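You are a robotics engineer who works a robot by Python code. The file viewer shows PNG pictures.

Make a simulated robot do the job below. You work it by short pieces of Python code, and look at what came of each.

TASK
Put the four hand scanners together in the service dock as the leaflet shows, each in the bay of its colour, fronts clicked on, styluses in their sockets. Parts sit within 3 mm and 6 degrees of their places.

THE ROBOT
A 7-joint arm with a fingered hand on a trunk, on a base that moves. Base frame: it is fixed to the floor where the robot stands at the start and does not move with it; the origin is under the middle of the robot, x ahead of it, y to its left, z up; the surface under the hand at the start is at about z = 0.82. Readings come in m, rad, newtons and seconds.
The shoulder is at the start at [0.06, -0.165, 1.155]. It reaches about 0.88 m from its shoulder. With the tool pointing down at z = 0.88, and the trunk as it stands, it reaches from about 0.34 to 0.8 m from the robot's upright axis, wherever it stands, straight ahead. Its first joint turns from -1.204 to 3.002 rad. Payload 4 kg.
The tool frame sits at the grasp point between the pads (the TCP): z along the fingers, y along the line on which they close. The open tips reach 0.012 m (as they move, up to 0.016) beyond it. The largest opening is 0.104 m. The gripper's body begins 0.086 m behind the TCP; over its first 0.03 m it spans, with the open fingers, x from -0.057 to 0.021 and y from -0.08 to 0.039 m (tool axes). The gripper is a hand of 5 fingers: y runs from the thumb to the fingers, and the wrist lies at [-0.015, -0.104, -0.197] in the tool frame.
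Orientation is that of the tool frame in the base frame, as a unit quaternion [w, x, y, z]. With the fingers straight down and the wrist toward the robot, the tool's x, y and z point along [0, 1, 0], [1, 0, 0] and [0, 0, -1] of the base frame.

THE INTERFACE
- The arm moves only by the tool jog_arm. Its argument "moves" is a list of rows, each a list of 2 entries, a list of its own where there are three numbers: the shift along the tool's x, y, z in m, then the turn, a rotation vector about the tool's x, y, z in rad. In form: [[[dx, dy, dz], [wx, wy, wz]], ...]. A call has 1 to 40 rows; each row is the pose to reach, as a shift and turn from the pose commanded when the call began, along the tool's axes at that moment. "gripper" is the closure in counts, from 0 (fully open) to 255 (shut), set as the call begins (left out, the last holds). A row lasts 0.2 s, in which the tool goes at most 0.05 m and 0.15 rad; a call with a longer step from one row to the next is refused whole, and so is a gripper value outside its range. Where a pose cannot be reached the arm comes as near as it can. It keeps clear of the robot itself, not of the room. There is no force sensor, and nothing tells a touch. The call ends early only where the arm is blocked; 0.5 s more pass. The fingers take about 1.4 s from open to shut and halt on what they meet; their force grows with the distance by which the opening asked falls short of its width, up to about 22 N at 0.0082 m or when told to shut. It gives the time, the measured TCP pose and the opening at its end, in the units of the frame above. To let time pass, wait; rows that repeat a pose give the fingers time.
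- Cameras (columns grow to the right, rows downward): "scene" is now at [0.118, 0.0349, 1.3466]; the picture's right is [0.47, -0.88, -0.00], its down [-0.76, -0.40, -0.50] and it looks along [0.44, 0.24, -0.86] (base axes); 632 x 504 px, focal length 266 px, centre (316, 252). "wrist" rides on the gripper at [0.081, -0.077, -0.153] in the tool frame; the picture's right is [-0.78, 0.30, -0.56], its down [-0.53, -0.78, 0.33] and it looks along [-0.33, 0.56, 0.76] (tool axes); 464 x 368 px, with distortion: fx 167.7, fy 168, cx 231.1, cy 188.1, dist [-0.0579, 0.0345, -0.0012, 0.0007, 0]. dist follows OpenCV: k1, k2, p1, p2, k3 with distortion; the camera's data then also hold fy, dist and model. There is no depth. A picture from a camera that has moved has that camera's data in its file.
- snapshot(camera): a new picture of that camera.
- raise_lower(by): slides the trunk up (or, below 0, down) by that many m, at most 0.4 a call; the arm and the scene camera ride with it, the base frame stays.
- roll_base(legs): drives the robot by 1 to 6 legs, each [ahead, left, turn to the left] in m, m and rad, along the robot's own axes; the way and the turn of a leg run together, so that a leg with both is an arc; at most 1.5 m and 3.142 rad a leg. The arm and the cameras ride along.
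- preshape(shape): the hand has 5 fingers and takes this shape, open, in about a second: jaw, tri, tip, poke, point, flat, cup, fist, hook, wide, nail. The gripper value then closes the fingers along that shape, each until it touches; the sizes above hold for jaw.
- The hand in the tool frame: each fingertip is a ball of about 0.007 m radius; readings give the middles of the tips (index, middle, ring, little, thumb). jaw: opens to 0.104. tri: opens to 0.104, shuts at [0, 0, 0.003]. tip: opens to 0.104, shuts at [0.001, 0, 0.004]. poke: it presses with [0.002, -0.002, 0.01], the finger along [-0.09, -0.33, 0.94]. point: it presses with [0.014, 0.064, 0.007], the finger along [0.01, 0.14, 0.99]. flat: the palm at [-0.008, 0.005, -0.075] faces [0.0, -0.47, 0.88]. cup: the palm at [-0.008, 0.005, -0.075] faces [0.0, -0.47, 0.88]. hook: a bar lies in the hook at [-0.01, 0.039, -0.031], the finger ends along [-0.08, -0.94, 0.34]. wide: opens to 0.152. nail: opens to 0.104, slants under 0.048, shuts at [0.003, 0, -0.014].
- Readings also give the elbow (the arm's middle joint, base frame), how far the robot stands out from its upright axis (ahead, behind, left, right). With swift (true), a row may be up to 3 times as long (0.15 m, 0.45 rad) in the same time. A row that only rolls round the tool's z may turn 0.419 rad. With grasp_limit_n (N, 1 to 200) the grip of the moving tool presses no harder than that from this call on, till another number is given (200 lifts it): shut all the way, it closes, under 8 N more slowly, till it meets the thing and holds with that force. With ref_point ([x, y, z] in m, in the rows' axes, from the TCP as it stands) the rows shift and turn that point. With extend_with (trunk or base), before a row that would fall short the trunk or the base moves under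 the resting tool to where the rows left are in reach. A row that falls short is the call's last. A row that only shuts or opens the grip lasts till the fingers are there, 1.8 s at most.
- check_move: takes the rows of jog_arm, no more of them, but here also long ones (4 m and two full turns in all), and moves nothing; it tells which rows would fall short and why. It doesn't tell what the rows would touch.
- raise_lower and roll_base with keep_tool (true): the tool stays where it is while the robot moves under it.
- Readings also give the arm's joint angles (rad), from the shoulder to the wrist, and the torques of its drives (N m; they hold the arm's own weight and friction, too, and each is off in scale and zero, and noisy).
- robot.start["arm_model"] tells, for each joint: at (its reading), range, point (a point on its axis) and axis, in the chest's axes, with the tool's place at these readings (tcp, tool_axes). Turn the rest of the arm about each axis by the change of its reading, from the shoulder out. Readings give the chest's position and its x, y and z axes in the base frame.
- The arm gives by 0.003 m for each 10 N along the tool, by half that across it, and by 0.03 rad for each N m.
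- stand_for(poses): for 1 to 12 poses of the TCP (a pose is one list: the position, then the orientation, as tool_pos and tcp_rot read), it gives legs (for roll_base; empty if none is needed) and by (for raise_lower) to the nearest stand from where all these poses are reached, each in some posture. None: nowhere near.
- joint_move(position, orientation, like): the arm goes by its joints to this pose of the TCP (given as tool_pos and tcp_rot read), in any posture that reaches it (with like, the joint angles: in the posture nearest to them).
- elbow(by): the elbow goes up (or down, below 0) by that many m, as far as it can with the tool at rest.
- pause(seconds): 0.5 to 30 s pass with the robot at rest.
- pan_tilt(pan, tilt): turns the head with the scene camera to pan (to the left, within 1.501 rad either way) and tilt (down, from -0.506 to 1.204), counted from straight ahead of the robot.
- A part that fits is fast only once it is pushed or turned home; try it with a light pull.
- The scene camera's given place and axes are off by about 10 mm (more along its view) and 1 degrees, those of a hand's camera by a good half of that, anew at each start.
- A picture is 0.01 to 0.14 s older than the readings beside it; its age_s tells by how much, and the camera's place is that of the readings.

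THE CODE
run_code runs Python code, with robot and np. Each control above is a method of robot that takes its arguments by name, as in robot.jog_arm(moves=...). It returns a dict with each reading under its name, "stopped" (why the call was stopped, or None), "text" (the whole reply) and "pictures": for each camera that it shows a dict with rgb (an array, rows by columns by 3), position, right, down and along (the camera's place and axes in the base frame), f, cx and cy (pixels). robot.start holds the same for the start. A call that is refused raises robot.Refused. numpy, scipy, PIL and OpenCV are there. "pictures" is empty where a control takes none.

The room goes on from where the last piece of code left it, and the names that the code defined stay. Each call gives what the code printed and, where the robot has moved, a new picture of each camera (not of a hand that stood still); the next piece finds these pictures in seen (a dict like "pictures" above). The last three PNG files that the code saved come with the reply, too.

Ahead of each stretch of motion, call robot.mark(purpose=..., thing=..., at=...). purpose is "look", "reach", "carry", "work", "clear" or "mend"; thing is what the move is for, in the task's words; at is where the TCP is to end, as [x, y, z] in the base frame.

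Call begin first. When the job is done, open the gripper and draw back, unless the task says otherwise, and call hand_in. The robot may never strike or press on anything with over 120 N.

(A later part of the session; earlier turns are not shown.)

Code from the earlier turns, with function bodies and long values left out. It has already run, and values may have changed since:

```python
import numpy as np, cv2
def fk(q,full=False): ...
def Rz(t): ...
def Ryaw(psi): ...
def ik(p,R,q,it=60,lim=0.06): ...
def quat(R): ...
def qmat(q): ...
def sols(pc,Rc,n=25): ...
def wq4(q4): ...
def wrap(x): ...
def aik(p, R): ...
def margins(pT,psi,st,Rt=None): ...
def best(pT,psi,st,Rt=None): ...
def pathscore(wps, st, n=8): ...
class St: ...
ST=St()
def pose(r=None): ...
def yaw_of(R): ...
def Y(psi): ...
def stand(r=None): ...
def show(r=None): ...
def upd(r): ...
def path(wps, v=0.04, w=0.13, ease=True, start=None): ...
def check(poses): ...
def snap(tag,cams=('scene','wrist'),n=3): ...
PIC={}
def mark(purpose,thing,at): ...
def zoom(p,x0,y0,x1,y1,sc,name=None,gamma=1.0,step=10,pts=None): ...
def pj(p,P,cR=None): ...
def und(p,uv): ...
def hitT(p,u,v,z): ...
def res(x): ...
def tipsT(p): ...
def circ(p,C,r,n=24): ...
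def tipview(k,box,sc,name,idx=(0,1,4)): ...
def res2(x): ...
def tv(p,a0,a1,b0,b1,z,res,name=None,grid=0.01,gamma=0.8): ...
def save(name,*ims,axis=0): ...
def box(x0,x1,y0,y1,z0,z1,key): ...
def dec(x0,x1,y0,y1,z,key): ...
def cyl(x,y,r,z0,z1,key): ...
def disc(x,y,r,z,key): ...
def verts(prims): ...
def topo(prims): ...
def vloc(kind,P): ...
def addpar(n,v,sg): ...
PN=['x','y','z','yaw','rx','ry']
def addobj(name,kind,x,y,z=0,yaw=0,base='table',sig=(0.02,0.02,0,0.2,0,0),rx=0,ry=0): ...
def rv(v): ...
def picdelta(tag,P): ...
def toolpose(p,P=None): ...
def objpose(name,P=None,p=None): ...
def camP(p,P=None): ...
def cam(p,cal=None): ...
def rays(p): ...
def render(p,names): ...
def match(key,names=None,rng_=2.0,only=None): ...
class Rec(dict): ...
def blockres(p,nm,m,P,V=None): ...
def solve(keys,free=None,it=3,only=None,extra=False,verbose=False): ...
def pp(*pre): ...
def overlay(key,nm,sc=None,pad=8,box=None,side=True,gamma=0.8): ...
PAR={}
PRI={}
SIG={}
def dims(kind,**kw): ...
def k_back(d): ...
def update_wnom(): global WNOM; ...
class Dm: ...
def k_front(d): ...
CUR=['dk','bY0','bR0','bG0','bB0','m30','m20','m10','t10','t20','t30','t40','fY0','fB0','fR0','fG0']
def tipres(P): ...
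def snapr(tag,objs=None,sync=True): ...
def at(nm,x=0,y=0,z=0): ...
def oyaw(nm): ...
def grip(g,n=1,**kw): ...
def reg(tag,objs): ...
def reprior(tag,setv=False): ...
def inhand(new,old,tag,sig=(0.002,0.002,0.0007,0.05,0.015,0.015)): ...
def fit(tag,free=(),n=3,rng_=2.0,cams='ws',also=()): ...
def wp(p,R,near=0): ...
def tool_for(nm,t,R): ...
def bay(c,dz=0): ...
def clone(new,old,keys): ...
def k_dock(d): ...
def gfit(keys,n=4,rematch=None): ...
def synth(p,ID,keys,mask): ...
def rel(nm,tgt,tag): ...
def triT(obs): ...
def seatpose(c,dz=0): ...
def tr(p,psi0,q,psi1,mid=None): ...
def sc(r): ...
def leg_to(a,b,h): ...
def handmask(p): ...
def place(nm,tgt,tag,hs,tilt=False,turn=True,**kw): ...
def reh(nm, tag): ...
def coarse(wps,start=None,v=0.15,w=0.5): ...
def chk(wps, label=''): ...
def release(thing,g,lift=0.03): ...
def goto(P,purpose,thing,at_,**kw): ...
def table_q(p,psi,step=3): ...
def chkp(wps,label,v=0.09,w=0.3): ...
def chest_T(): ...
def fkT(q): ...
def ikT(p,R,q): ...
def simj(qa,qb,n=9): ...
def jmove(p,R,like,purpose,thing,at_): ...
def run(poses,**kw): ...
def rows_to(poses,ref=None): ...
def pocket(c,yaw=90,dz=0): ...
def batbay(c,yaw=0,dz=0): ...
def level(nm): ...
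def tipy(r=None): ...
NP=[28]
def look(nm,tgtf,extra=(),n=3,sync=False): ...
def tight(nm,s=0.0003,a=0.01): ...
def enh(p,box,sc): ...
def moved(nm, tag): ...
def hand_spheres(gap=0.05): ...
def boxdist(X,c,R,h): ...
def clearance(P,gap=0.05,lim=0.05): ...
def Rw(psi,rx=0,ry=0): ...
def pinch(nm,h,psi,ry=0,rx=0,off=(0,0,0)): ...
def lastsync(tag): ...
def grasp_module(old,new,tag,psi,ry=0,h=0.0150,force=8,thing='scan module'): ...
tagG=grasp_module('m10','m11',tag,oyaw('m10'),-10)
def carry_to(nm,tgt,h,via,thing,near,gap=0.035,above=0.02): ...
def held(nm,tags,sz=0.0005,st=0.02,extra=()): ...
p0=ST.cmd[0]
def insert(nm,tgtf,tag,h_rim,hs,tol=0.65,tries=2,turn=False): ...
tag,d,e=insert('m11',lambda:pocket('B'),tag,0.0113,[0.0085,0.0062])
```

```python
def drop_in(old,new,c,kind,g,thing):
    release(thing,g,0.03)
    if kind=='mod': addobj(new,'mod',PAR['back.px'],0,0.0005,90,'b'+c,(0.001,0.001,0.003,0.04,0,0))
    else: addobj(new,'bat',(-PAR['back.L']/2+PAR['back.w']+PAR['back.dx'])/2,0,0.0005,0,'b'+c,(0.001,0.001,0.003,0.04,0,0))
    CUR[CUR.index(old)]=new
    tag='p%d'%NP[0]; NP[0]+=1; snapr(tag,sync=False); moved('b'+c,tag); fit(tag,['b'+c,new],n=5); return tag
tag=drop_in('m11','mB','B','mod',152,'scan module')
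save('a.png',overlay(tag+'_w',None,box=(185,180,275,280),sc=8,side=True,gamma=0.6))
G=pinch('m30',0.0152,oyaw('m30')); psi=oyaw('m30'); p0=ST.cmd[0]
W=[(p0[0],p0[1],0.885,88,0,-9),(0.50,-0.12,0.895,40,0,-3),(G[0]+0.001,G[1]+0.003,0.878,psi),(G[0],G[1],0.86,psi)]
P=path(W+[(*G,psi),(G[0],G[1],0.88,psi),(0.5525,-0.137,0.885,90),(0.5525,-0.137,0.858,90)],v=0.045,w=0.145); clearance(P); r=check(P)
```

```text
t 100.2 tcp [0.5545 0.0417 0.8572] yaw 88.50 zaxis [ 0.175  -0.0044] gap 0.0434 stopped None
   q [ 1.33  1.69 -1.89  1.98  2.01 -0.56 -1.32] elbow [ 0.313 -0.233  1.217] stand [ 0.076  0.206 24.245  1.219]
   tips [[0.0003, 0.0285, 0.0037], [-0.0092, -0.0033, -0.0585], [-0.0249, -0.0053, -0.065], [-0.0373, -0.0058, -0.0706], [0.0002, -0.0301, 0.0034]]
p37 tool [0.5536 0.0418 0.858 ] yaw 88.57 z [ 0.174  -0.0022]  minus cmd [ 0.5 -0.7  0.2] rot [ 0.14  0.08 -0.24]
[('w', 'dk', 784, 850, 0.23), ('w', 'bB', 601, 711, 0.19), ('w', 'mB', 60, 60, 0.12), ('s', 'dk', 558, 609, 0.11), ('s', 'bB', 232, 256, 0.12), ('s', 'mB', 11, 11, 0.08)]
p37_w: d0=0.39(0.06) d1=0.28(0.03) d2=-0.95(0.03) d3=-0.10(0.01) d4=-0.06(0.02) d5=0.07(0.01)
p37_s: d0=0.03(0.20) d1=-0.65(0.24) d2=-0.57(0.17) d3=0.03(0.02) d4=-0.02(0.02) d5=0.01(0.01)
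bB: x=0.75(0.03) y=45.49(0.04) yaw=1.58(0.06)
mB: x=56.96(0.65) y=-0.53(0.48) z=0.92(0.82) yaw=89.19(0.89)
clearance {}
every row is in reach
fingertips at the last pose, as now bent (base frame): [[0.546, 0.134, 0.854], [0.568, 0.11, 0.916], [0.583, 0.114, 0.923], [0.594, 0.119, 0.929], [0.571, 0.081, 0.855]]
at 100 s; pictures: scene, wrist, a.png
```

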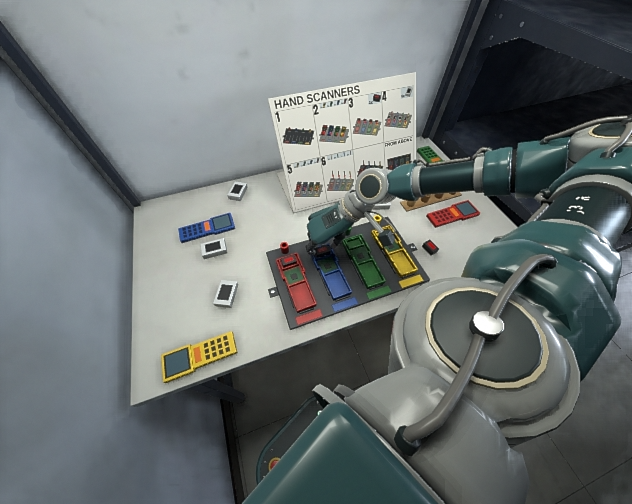

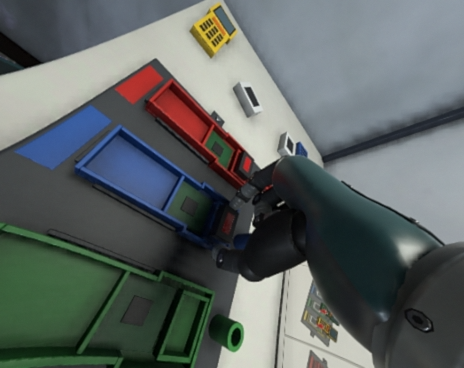

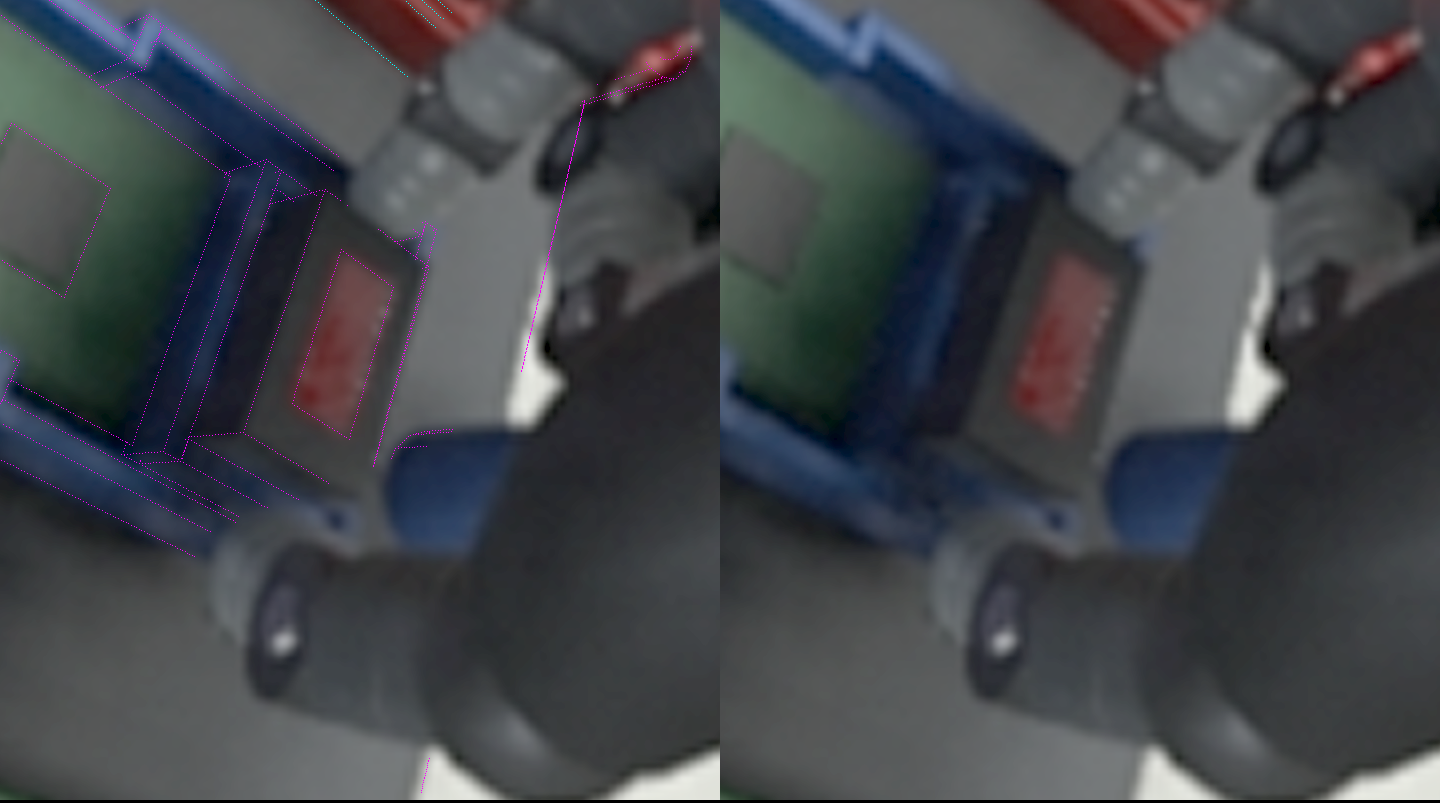

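```python
goto(path(W,v=0.045,w=0.145),'reach','scan module',G,gripper=135)
tag=look(None,None,extra=['m30','mB','bB','bY','bG'],sync=True)
save('a.png',overlay(tag+'_w',None,box=(0,0,464,368),sc=3,side=False))
```

```text
t 103.9 tcp [ 0.4718 -0.2384  0.8616] yaw 9.95 zaxis [-0.0044 -0.0008] gap 0.05 stopped None
   q [ 1.31  2.27 -2.04  1.87  1.94 -0.27 -0.54] elbow [ 0.126 -0.244  1.266] stand [ 0.076  0.206 24.249  1.22 ]
p38 tool [ 0.4718 -0.2388  0.8606] yaw 9.77 z [-0.0042  0.0011]  minus cmd [-0.5  0.   0.6] rot [ 0.06  0.24 -0.05]
[('w', 'dk', 1193, 1213, 0.19), ('w', 'bY', 849, 884, 0.14), ('w', 'bG', 850, 893, 0.12), ('w', 'bB', 227, 229, 0.21), ('w', 'm30', 69, 69, 0.1), ('w', 'mB', 3, 3, 0.01), ('s', 'dk', 808, 829, 0.12), ('s', 'bY', 253, 265, 0.08), ('s', 'bG', 281, 288, 0.09), ('s', 'bB', 327, 335, 0.07), ('s', 'm30', 24, 24, 0.22), ('s', 'mB', 30, 31, 0.12)]
p38_w: d0=0.46(0.07) d1=1.61(0.08) d2=-0.11(0.09) d3=-0.13(0.02) d4=-0.10(0.02) d5=0.14(0.01)
p38_s: d0=0.30(0.19) d1=-0.92(0.18) d2=-0.46(0.16) d3=0.05(0.01) d4=-0.00(0.02) d5=0.03(0.01)
m30: x=472.57(0.18) y=-238.74(0.13) yaw=10.30(0.68)
mB: x=57.21(0.42) y=-0.55(0.34) z=0.30(0.81) yaw=89.99(1.29)
bB: x=0.86(0.07) y=45.20(0.06) yaw=1.46(0.07)
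bY: x=0.59(0.04) y=-135.10(0.04) yaw=0.40(0.03)
bG: x=-0.13(0.05) y=-46.02(0.04) yaw=-0.35(0.04)
at 104 s; pictures: scene, wrist, a.png
```

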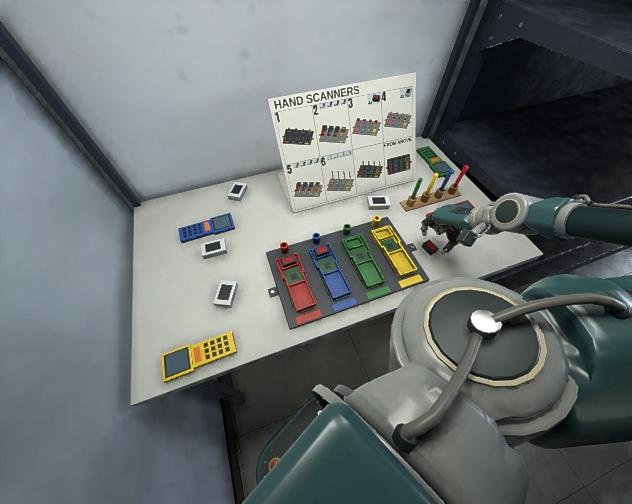

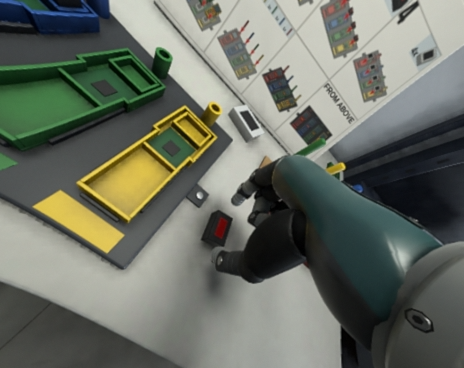

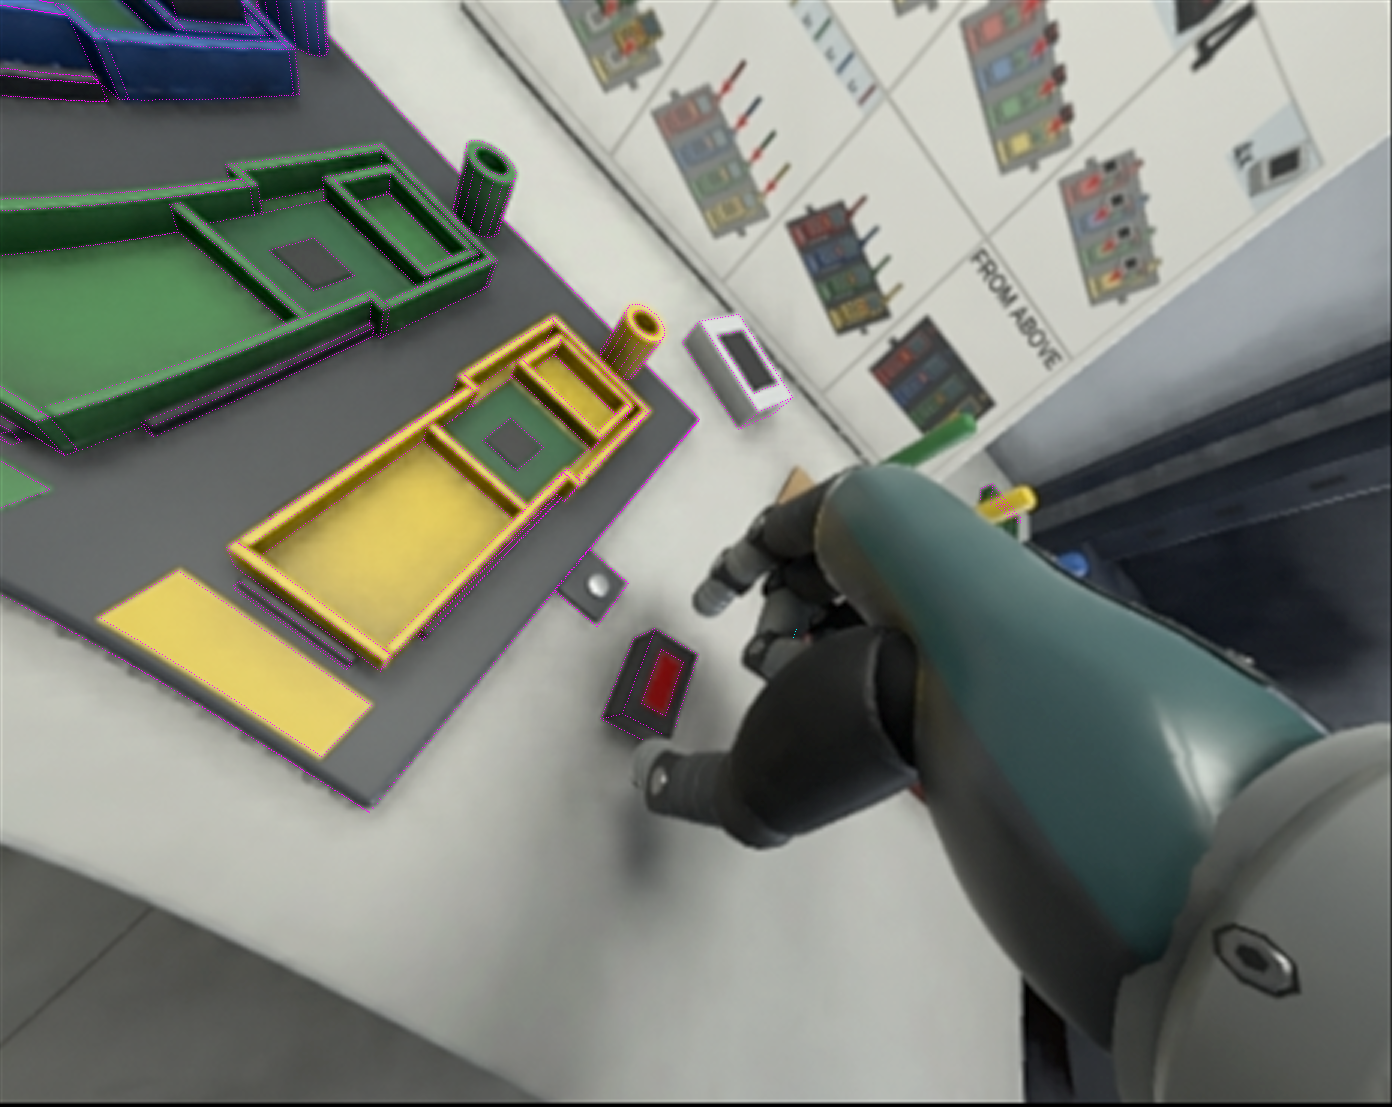

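```python
tagG=grasp_module('m30','m31',tag,oyaw('m30'),0,h=0.0157)
```

```text
t 105.0 tcp [ 0.472  -0.2403  0.8428] yaw 9.95 zaxis [ 0.0052 -0.0035] gap 0.05 stopped None
   q [ 1.36  2.25 -2.11  1.84  1.94 -0.24 -0.56] elbow [ 0.126 -0.248  1.251] stand [ 0.076  0.207 24.249  1.22 ]
t 106.3 tcp [ 0.4718 -0.2395  0.8429] yaw 9.95 zaxis [ 0.0056 -0.0007] gap 0.0335 stopped None
   q [ 1.36  2.25 -2.11  1.84  1.94 -0.24 -0.57] elbow [ 0.126 -0.248  1.251] stand [ 0.076  0.206 24.249  1.22 ]
   tips [[0.0009, 0.0236, 0.0042], [-0.0082, -0.0034, -0.0499], [-0.0248, -0.0069, -0.0567], [-0.0354, -0.0077, -0.0636], [-0.0009, -0.0243, 0.0028]]
p39 tool [ 0.4723 -0.2395  0.8424] yaw 9.96 z [ 0.0032 -0.0021]  minus cmd [-0.2 -0.8  0.6] rot [-0.12 -0.18 -0.34]
[('w', 'dk', 1058, 1082, 0.21), ('w', 'm30', 49, 49, 0.1), ('s', 'dk', 800, 823, 0.12), ('s', 'm30', 12, 12, 0.22)]
p39_w: d0=-0.43(0.05) d1=1.04(0.06) d2=-0.25(0.06) d3=-0.02(0.02) d4=-0.13(0.02) d5=-0.04(0.01)
p39_s: d0=0.17(0.18) d1=-0.87(0.17) d2=-0.35(0.16) d3=0.04(0.01) d4=-0.01(0.02) d5=0.03(0.01)
m30: x=472.80(0.32) y=-238.73(0.15) yaw=10.17(0.75)
m31: x=-0.28(0.00) y=-0.18(0.00) z=-18.81(0.00) yaw=-89.75(0.00) rx=0.28(0.00) ry=-0.19(0.00)
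tipy 0.0003499999999999996
at 106 s; pictures: scene, wrist
```

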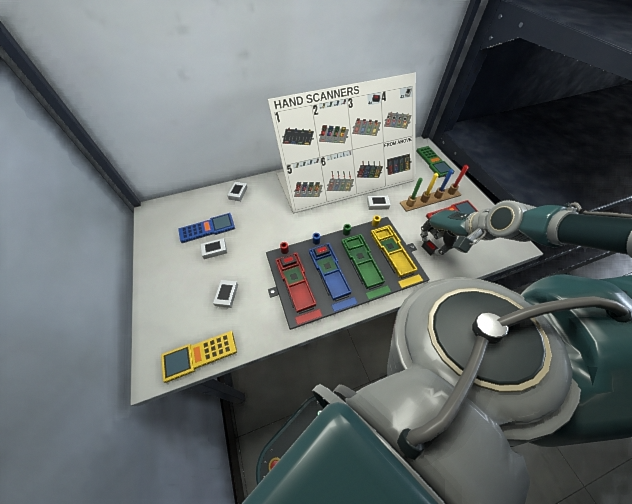

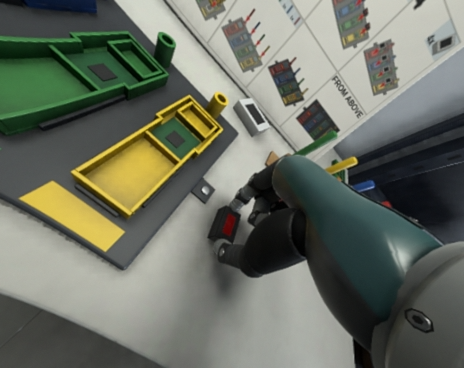

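```python
level('m31'); p0=ST.cmd[0]
carry_to('m31',pocket('G'),0.0145,[(p0[0],p0[1],0.868,11),(0.51,-0.16,0.892,45)],'scan module',90)
tag=look(None,None,extra=['bG']); held('m31',[tagG,tag],extra=['bG']); rel('m31',pocket('G'),tag)
save('a.png',overlay(tag+'_w',None,box=(185,180,275,280),sc=8,side=True,gamma=0.6))
```

```text
[ 0.5515 -0.0495  0.869  88.9912  0.      0.    ]
clearance {}
12 rows
t 109.9 tcp [ 0.5509 -0.051   0.8717] yaw 88.88 zaxis [-0.0039  0.0009] gap 0.0313 stopped None
   q [ 1.63  1.78 -2.07  1.72  2.21 -0.99 -1.53] elbow [ 0.286 -0.243  1.205] stand [ 0.078  0.206 24.249  1.22 ]
p40 tool [ 0.5509 -0.0514  0.8716] yaw 88.92 z [-0.0049  0.0023]  minus cmd [-0.6 -1.9  2.5] rot [ 0.13  0.28 -0.07]
[('w', 'dk', 986, 1108, 0.23), ('w', 'bG', 592, 659, 0.17), ('s', 'dk', 668, 692, 0.11), ('s', 'bG', 212, 233, 0.09)]
p40_w: d0=-0.55(0.06) d1=0.19(0.03) d2=-0.10(0.04) d3=-0.13(0.01) d4=0.05(0.02) d5=0.04(0.01)
p40_s: d0=0.09(0.20) d1=-0.55(0.21) d2=-0.35(0.17) d3=0.03(0.02) d4=-0.01(0.02) d5=0.02(0.01)
bG: x=-0.17(0.04) y=-45.66(0.04) yaw=-0.33(0.05)
[('p39_w', 'm31', 50, 50, 0.14), ('p39_s', 'm31', 12, 12, 0.21), ('p40_w', 'm31', 31, 38, 0.68), ('p40_s', 'm31', 8, 9, 0.29)]
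m31: x=-0.14(0.27) y=0.26(0.31) z=-18.76(0.42) yaw=-89.21(0.69) rx=0.10(0.92) ry=0.47(0.83)
bG: x=-0.14(0.03) y=-45.84(0.02) yaw=-0.36(0.03)
  m31 vs place: d(mm) [-2.9   1.34 16.82] rot xyz(deg) [-0.13  0.11  0.52]
at 110 s; pictures: scene, wrist, a.png
```

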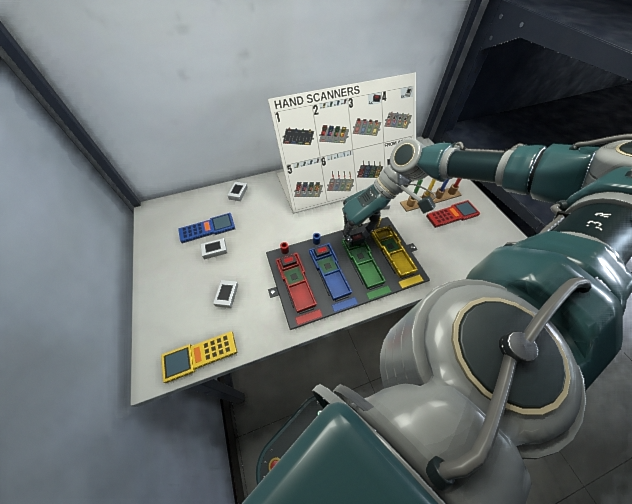

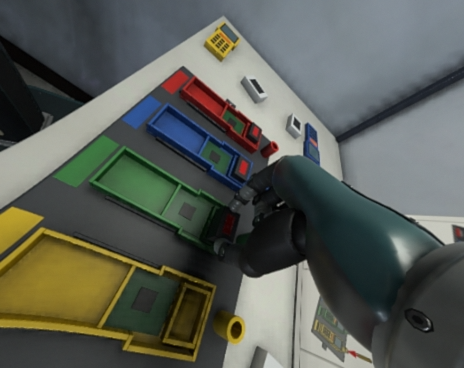

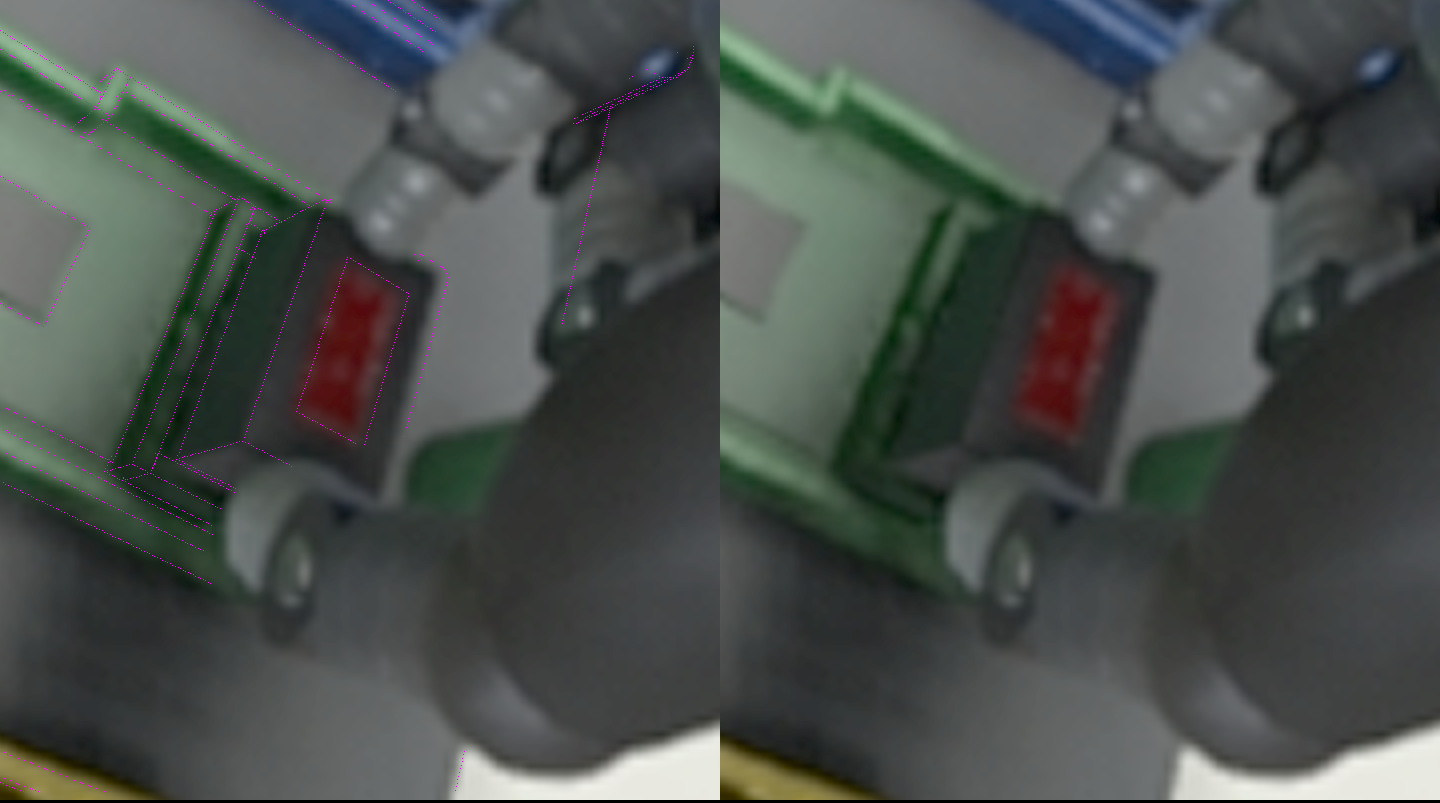

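```python
reh('m31',tag); SIG['m31.z']=0.0015; SIG['m31.x']=0.0004; PRI['m31.y']=tipy(); SIG['m31.y']=0.0004; PAR['m31.z']-=0.001
fit(tag,['m31'],n=4); rel('m31',pocket('G'),tag); print(ST.r['fingertips'])
save('a.png',overlay(tag+'_w',None,box=(185,180,275,280),sc=8,side=True,gamma=0.6),overlay(tag+'_s','m31',pad=14,side=True,gamma=0.6))
```

```text
[('w', 'dk', 1073, 1129, 0.23), ('w', 'm31', 50, 52, 0.2), ('s', 'dk', 668, 693, 0.1), ('s', 'm31', 11, 11, 0.17)]
p40_w: d0=-0.50(0.06) d1=0.09(0.03) d2=-0.15(0.03) d3=-0.13(0.01) d4=0.06(0.02) d5=0.04(0.01)
p40_s: d0=0.11(0.20) d1=-0.59(0.21) d2=-0.29(0.17) d3=0.03(0.02) d4=-0.01(0.02) d5=0.02(0.01)
m31: x=0.19(0.30) y=0.60(0.33) z=-20.12(0.63) yaw=-89.01(0.83) rx=0.20(0.96) ry=0.48(0.95)
  m31 vs place: d(mm) [-3.24  1.65 15.46] rot xyz(deg) [-0.13  0.21  0.73]
[[0.0007, 0.023, 0.0042], [-0.0083, -0.0022, -0.0594], [-0.0252, -0.0043, -0.0657], [-0.0371, -0.0048, -0.0713], [-0.0009, -0.0243, 0.0028]]
at 110 s; pictures: a.png
```

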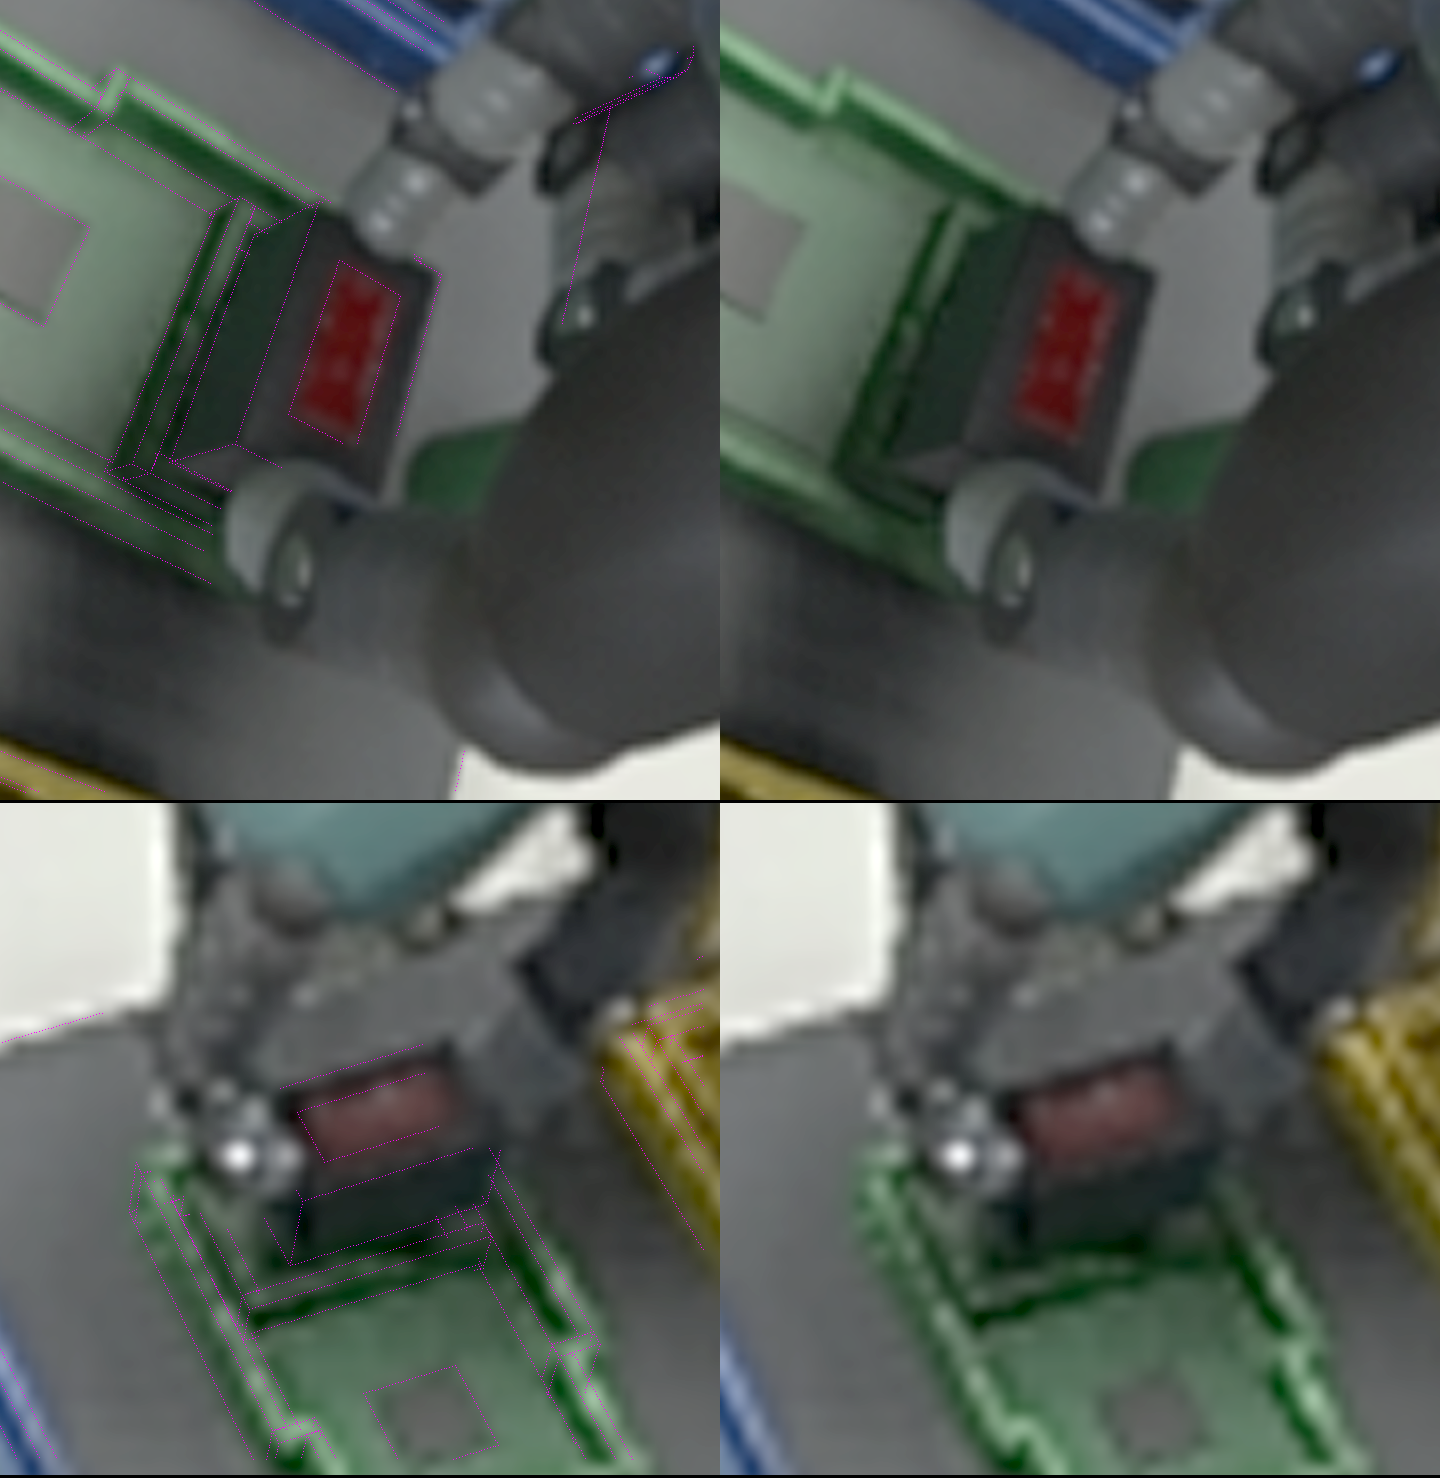

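```python
tight('m31'); SIG['m31.z']=0.0006
tag,d,e=insert('m31',lambda:pocket('G'),tag,0.0115,[0.008,0.005],tol=0.8)
save('a.png',overlay(tag+'_w',None,box=(185,180,275,280),sc=8,side=True,gamma=0.6))
```

```text
m31 vs place: d(mm) [-3.24  1.65 15.46] rot xyz(deg) [-0.13  0.21  0.73]
t 110.6 tcp [ 0.5523 -0.05    0.8668] yaw 88.88 zaxis [-0.0039  0.0009] gap 0.0313 stopped None
   q [ 1.62  1.77 -2.08  1.72  2.22 -0.97 -1.54] elbow [ 0.291 -0.241  1.209] stand [ 0.078  0.206 24.249  1.22 ]
p41 tool [ 0.5522 -0.0499  0.8664] yaw 88.88 z [-0.0055  0.0001]  minus cmd [ 0.1 -1.3 -0.9] rot [ 0.01 -0.03 -0.08]
[('w', 'dk', 1088, 1271, 0.25), ('w', 'm31', 47, 55, 0.1), ('s', 'dk', 680, 698, 0.11), ('s', 'm31', 10, 12, 0.35)]
p41_w: d0=-0.06(0.06) d1=0.76(0.03) d2=0.20(0.03) d3=-0.02(0.01) d4=0.09(0.02) d5=0.09(0.01)
p41_s: d0=0.17(0.20) d1=-0.60(0.21) d2=-0.35(0.17) d3=0.03(0.02) d4=-0.01(0.02) d5=0.02(0.01)
m31: x=0.28(0.21) y=0.54(0.25) z=-20.14(0.41) yaw=-88.93(0.46) rx=0.29(0.54) ry=0.55(0.54)
  m31 vs place: d(mm) [-0.4   0.11 10.37] rot xyz(deg) [-0.15  0.32  0.82]
t 111.5 tcp [ 0.5533 -0.0483  0.861 ] yaw 88.41 zaxis [-0.0058  0.0014] gap 0.0318 stopped None
   q [ 1.62  1.76 -2.1   1.71  2.23 -0.95 -1.54] elbow [ 0.292 -0.241  1.208] stand [ 0.078  0.206 24.249  1.22 ]
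p42 tool [ 0.553  -0.0491  0.8609] yaw 88.45 z [-0.0061  0.0002]  minus cmd [ 0.8 -0.5  0. ] rot [ 0.02 -0.05  0.3 ]
[('w', 'dk', 1051, 1220, 0.17), ('w', 'm31', 42, 49, 0.25), ('s', 'dk', 669, 691, 0.11), ('s', 'm31', 10, 15, 0.2)]
p42_w: d0=-0.27(0.06) d1=1.17(0.03) d2=0.76(0.04) d3=0.02(0.01) d4=0.10(0.02) d5=0.04(0.01)
p42_s: d0=0.26(0.20) d1=-0.89(0.21) d2=-0.07(0.17) d3=0.03(0.02) d4=0.01(0.02) d5=0.02(0.01)
m31: x=-0.04(0.22) y=0.56(0.28) z=-19.56(0.43) yaw=-89.36(0.52) rx=0.12(0.55) ry=0.49(0.54)
  m31 vs place: d(mm) [-0.09 -0.56  6.27] rot xyz(deg) [-0.04  0.11 -0.1 ]
at 111 s; pictures: scene, wrist, a.png
```

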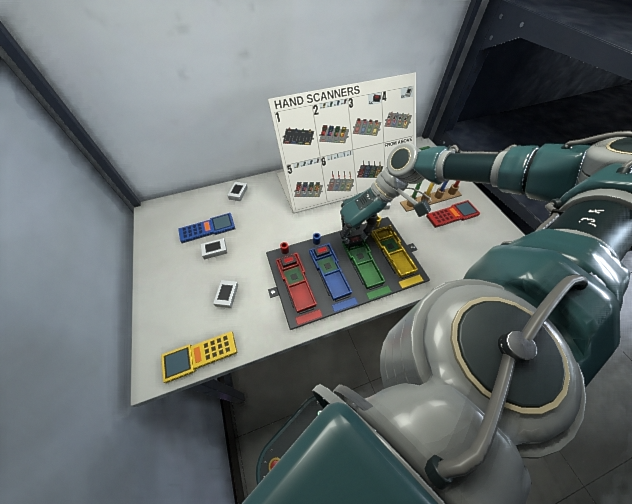

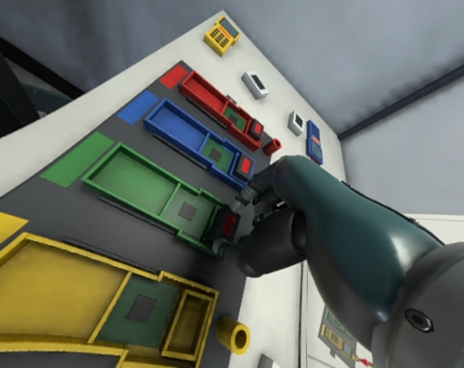

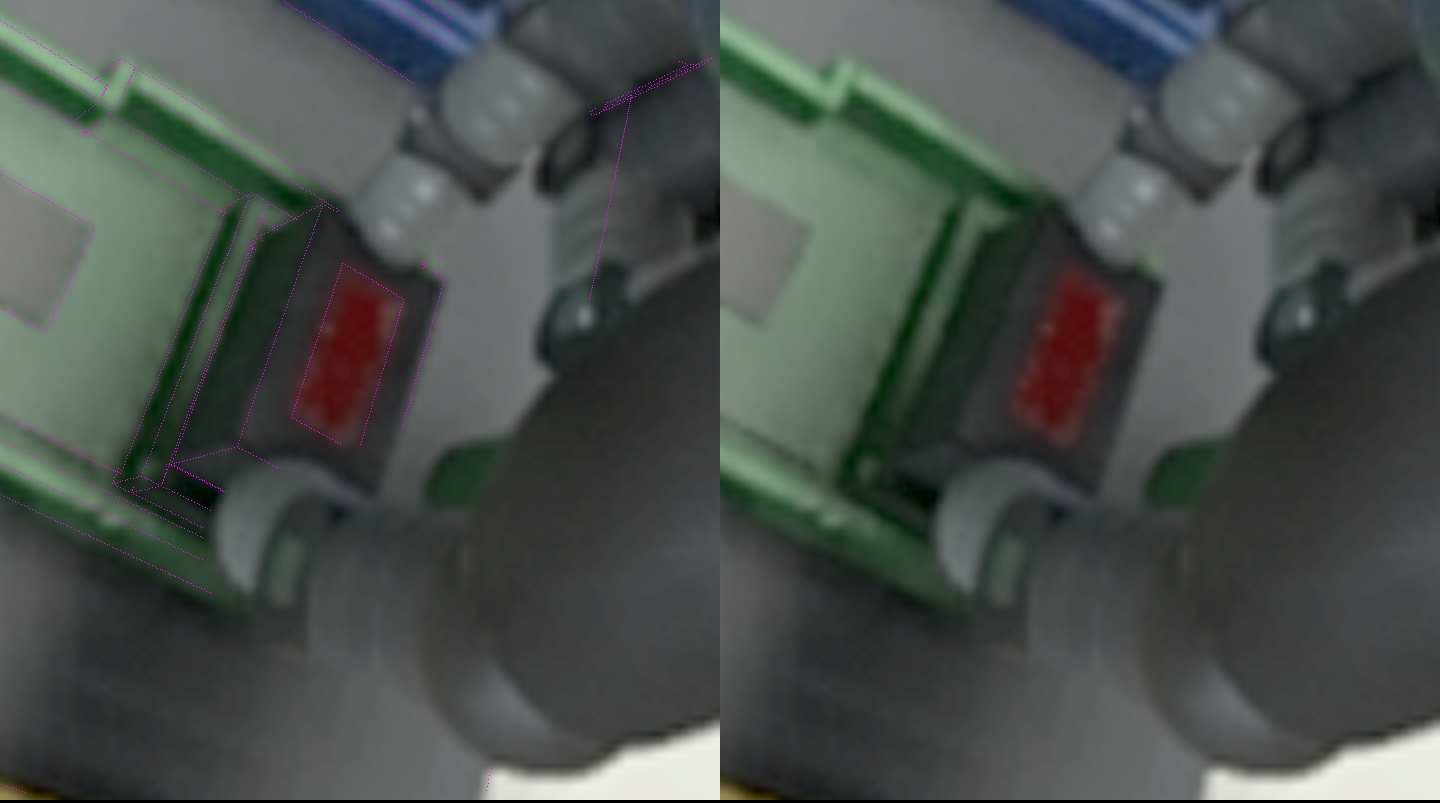

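```python
print(ST.r['fingertips'],ST.r['joint torques'],PIC['p41_w']['r']['joint torques'])
for n,s_ in zip(PN,(0.001,0.001,0.002,0.08,0.08,0.08)): SIG['m31.'+n]=s_
moved('bG',tag); fit(tag,['m31','bG'],n=5); rel('m31',pocket('G'),tag)
save('a.png',np.concatenate([zoom(PIC[k],190,190,260,260,10,gamma=0.55) for k in ('p41_w','p42_w')],1),np.concatenate([zoom(PIC[k],340,222,380,257,17.5,gamma=0.55) for k in ('p41_s','p42_s')],1))
```

```text
[[-0.0012, 0.0224, 0.0037], [-0.0083, -0.0022, -0.0594], [-0.0252, -0.0043, -0.0657], [-0.0371, -0.0048, -0.0713], [0.0002, -0.0245, 0.0028]] [3.85, -1.67, 6.54, 0.24, 0.69, -0.07, 0.0] [4.51, -1.83, 7.06, -0.04, 0.62, -0.09, 0.08]
[('w', 'dk', 1064, 1228, 0.3), ('w', 'bG', 633, 687, 0.21), ('w', 'm31', 37, 42, 0.11), ('s', 'dk', 683, 702, 0.12), ('s', 'bG', 204, 224, 0.08), ('s', 'm31', 11, 13, 0.24)]
p42_w: d0=-0.28(0.06) d1=2.10(0.03) d2=0.29(0.03) d3=0.02(0.01) d4=0.09(0.02) d5=0.06(0.01)
p42_s: d0=0.21(0.20) d1=-0.77(0.21) d2=-0.29(0.17) d3=0.03(0.02) d4=-0.00(0.02) d5=0.02(0.01)
m31: x=-0.16(0.48) y=0.31(0.80) z=-19.37(1.17) yaw=-92.05(1.58) rx=0.95(2.68) ry=2.09(1.79)
bG: x=-0.13(0.04) y=-45.29(0.04) yaw=-0.67(0.05)
  m31 vs place: d(mm) [ 0.85 -0.65  5.99] rot xyz(deg) [-1.66  0.91 -2.45]
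at 111 s; pictures: a.png
```

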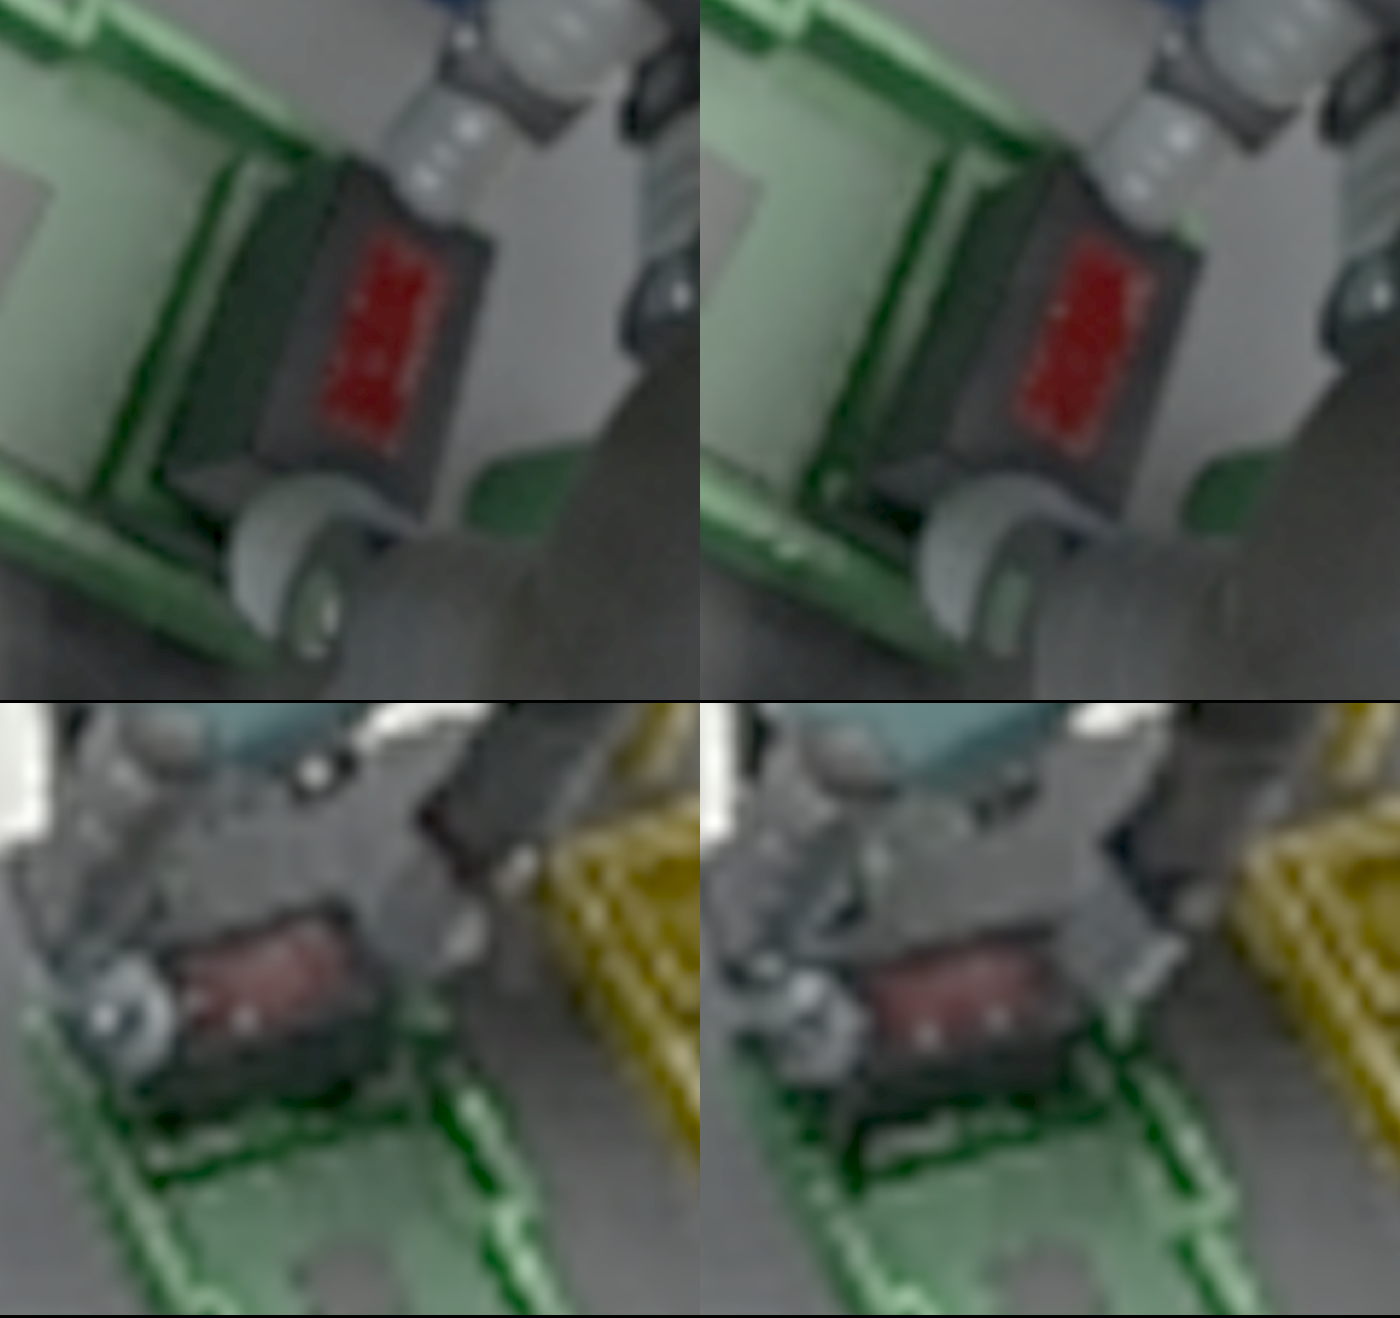

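```python
tag=drop_in('m31','mG','G','mod',148,'scan module')
save('a.png',overlay(tag+'_w',None,box=(185,180,275,280),sc=8,side=True,gamma=0.6))
```

```text
t 113.0 tcp [ 0.5534 -0.0484  0.861 ] yaw 88.41 zaxis [-0.0058  0.0014] gap 0.0432 stopped None
   q [ 1.62  1.76 -2.09  1.71  2.23 -0.95 -1.54] elbow [ 0.292 -0.241  1.208] stand [ 0.078  0.206 24.249  1.22 ]
   tips [[0.0005, 0.0276, 0.0044], [-0.0079, -0.0043, -0.0486], [-0.0248, -0.0081, -0.0567], [-0.0361, -0.0088, -0.0637], [-0.0002, -0.0293, 0.0034]]
p43 tool [ 0.5531 -0.0491  0.8609] yaw 88.43 z [-0.0063  0.0006]  minus cmd [ 0.9 -0.5  0. ] rot [ 0.05 -0.04  0.28]
[('w', 'dk', 992, 1038, 0.29), ('w', 'bG', 650, 710, 0.18), ('w', 'mG', 27, 31, 0.2), ('s', 'dk', 682, 702, 0.12), ('s', 'bG', 206, 228, 0.08), ('s', 'mG', 15, 15, 0.16)]
p43_w: d0=0.18(0.06) d1=1.34(0.03) d2=-0.18(0.03) d3=0.02(0.01) d4=0.08(0.02) d5=0.05(0.01)
p43_s: d0=0.08(0.20) d1=-0.66(0.21) d2=-0.27(0.17) d3=0.03(0.02) d4=-0.01(0.02) d5=0.02(0.01)
bG: x=0.03(0.04) y=-45.27(0.04) yaw=-0.92(0.05)
mG: x=56.73(0.66) y=0.09(0.68) z=2.64(1.25) yaw=89.88(1.72)
at 113 s; pictures: scene, wrist, a.png
```

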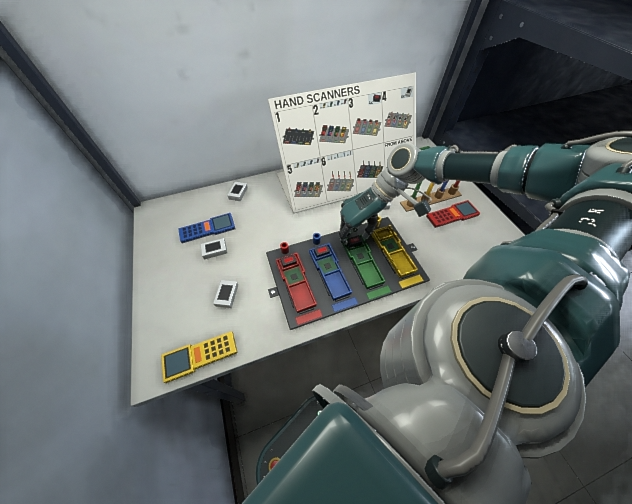

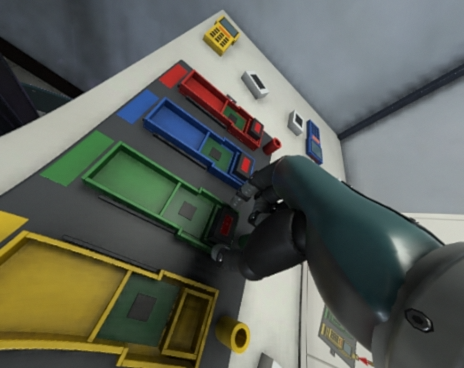

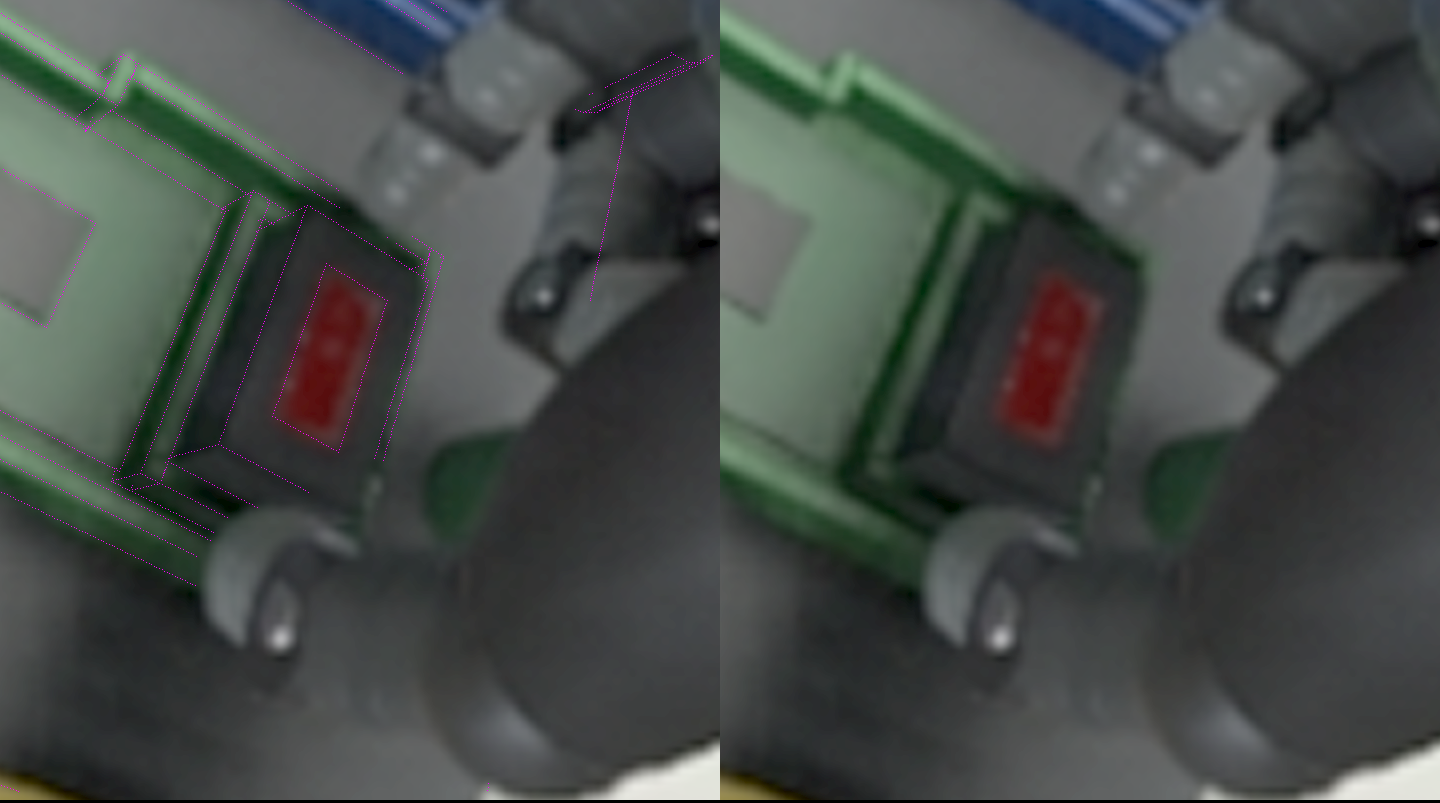

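```python
for n,o in dict(G=[('p2_w',235.5,50.5),('start_s',431.3,166),('p5_w',227,37.5)],Y=[('p2_w',260.3,75.5),('start_s',453.5,167),('p5_w',239.5,27)],B=[('p2_w',281.5,98),('start_s',475,168),('p5_w',248.5,19.5)],R=[('p2_w',301,117),('start_s',497,168.5),('p5_w',256,13.5)]).items(): print(n,triT(o))
print(triT([('p2_w',210.5,88.5),('p5_w',197,94)]),hitT(PIC['p2_w'],190.5,97.5,0.825),hitT(PIC['p2_w'],199,87,0.825),hitT(PIC['p2_w'],269.5,157,0.825))
save('a.png',zoom(PIC['p3_w'],195,40,350,165,6,gamma=0.8),zoom(PIC['p5_w'],160,0,270,130,6,gamma=0.8),axis=1)
save('b.png',tv('p2_w',0.80,0.96,-0.47,-0.33,0.841,0.0002,gamma=0.6),tv('p2_w',0.80,0.96,-0.47,-0.33,0.823,0.0002,gamma=0.6),axis=1)
```

```text
G (array([ 0.6337, -0.2777,  0.9251]), [0.0007, 0.0005, 0.0006])
Y (array([ 0.6337, -0.3287,  0.9248]), [0.0006, 0.0006, 0.0005])
B (array([ 0.6341, -0.3793,  0.9237]), [0.0008, 0.0008, 0.0007])
R (array([ 0.6341, -0.4298,  0.9241]), [0.001, 0.0011, 0.0003])
(array([ 0.6325, -0.2755,  0.8524]), [0.0007, 0.0007]) [ 0.612  -0.2549  0.825 ] [ 0.6539 -0.255   0.825 ] [ 0.6197 -0.4534  0.825 ]
at 113 s; pictures: a.png, b.png
```

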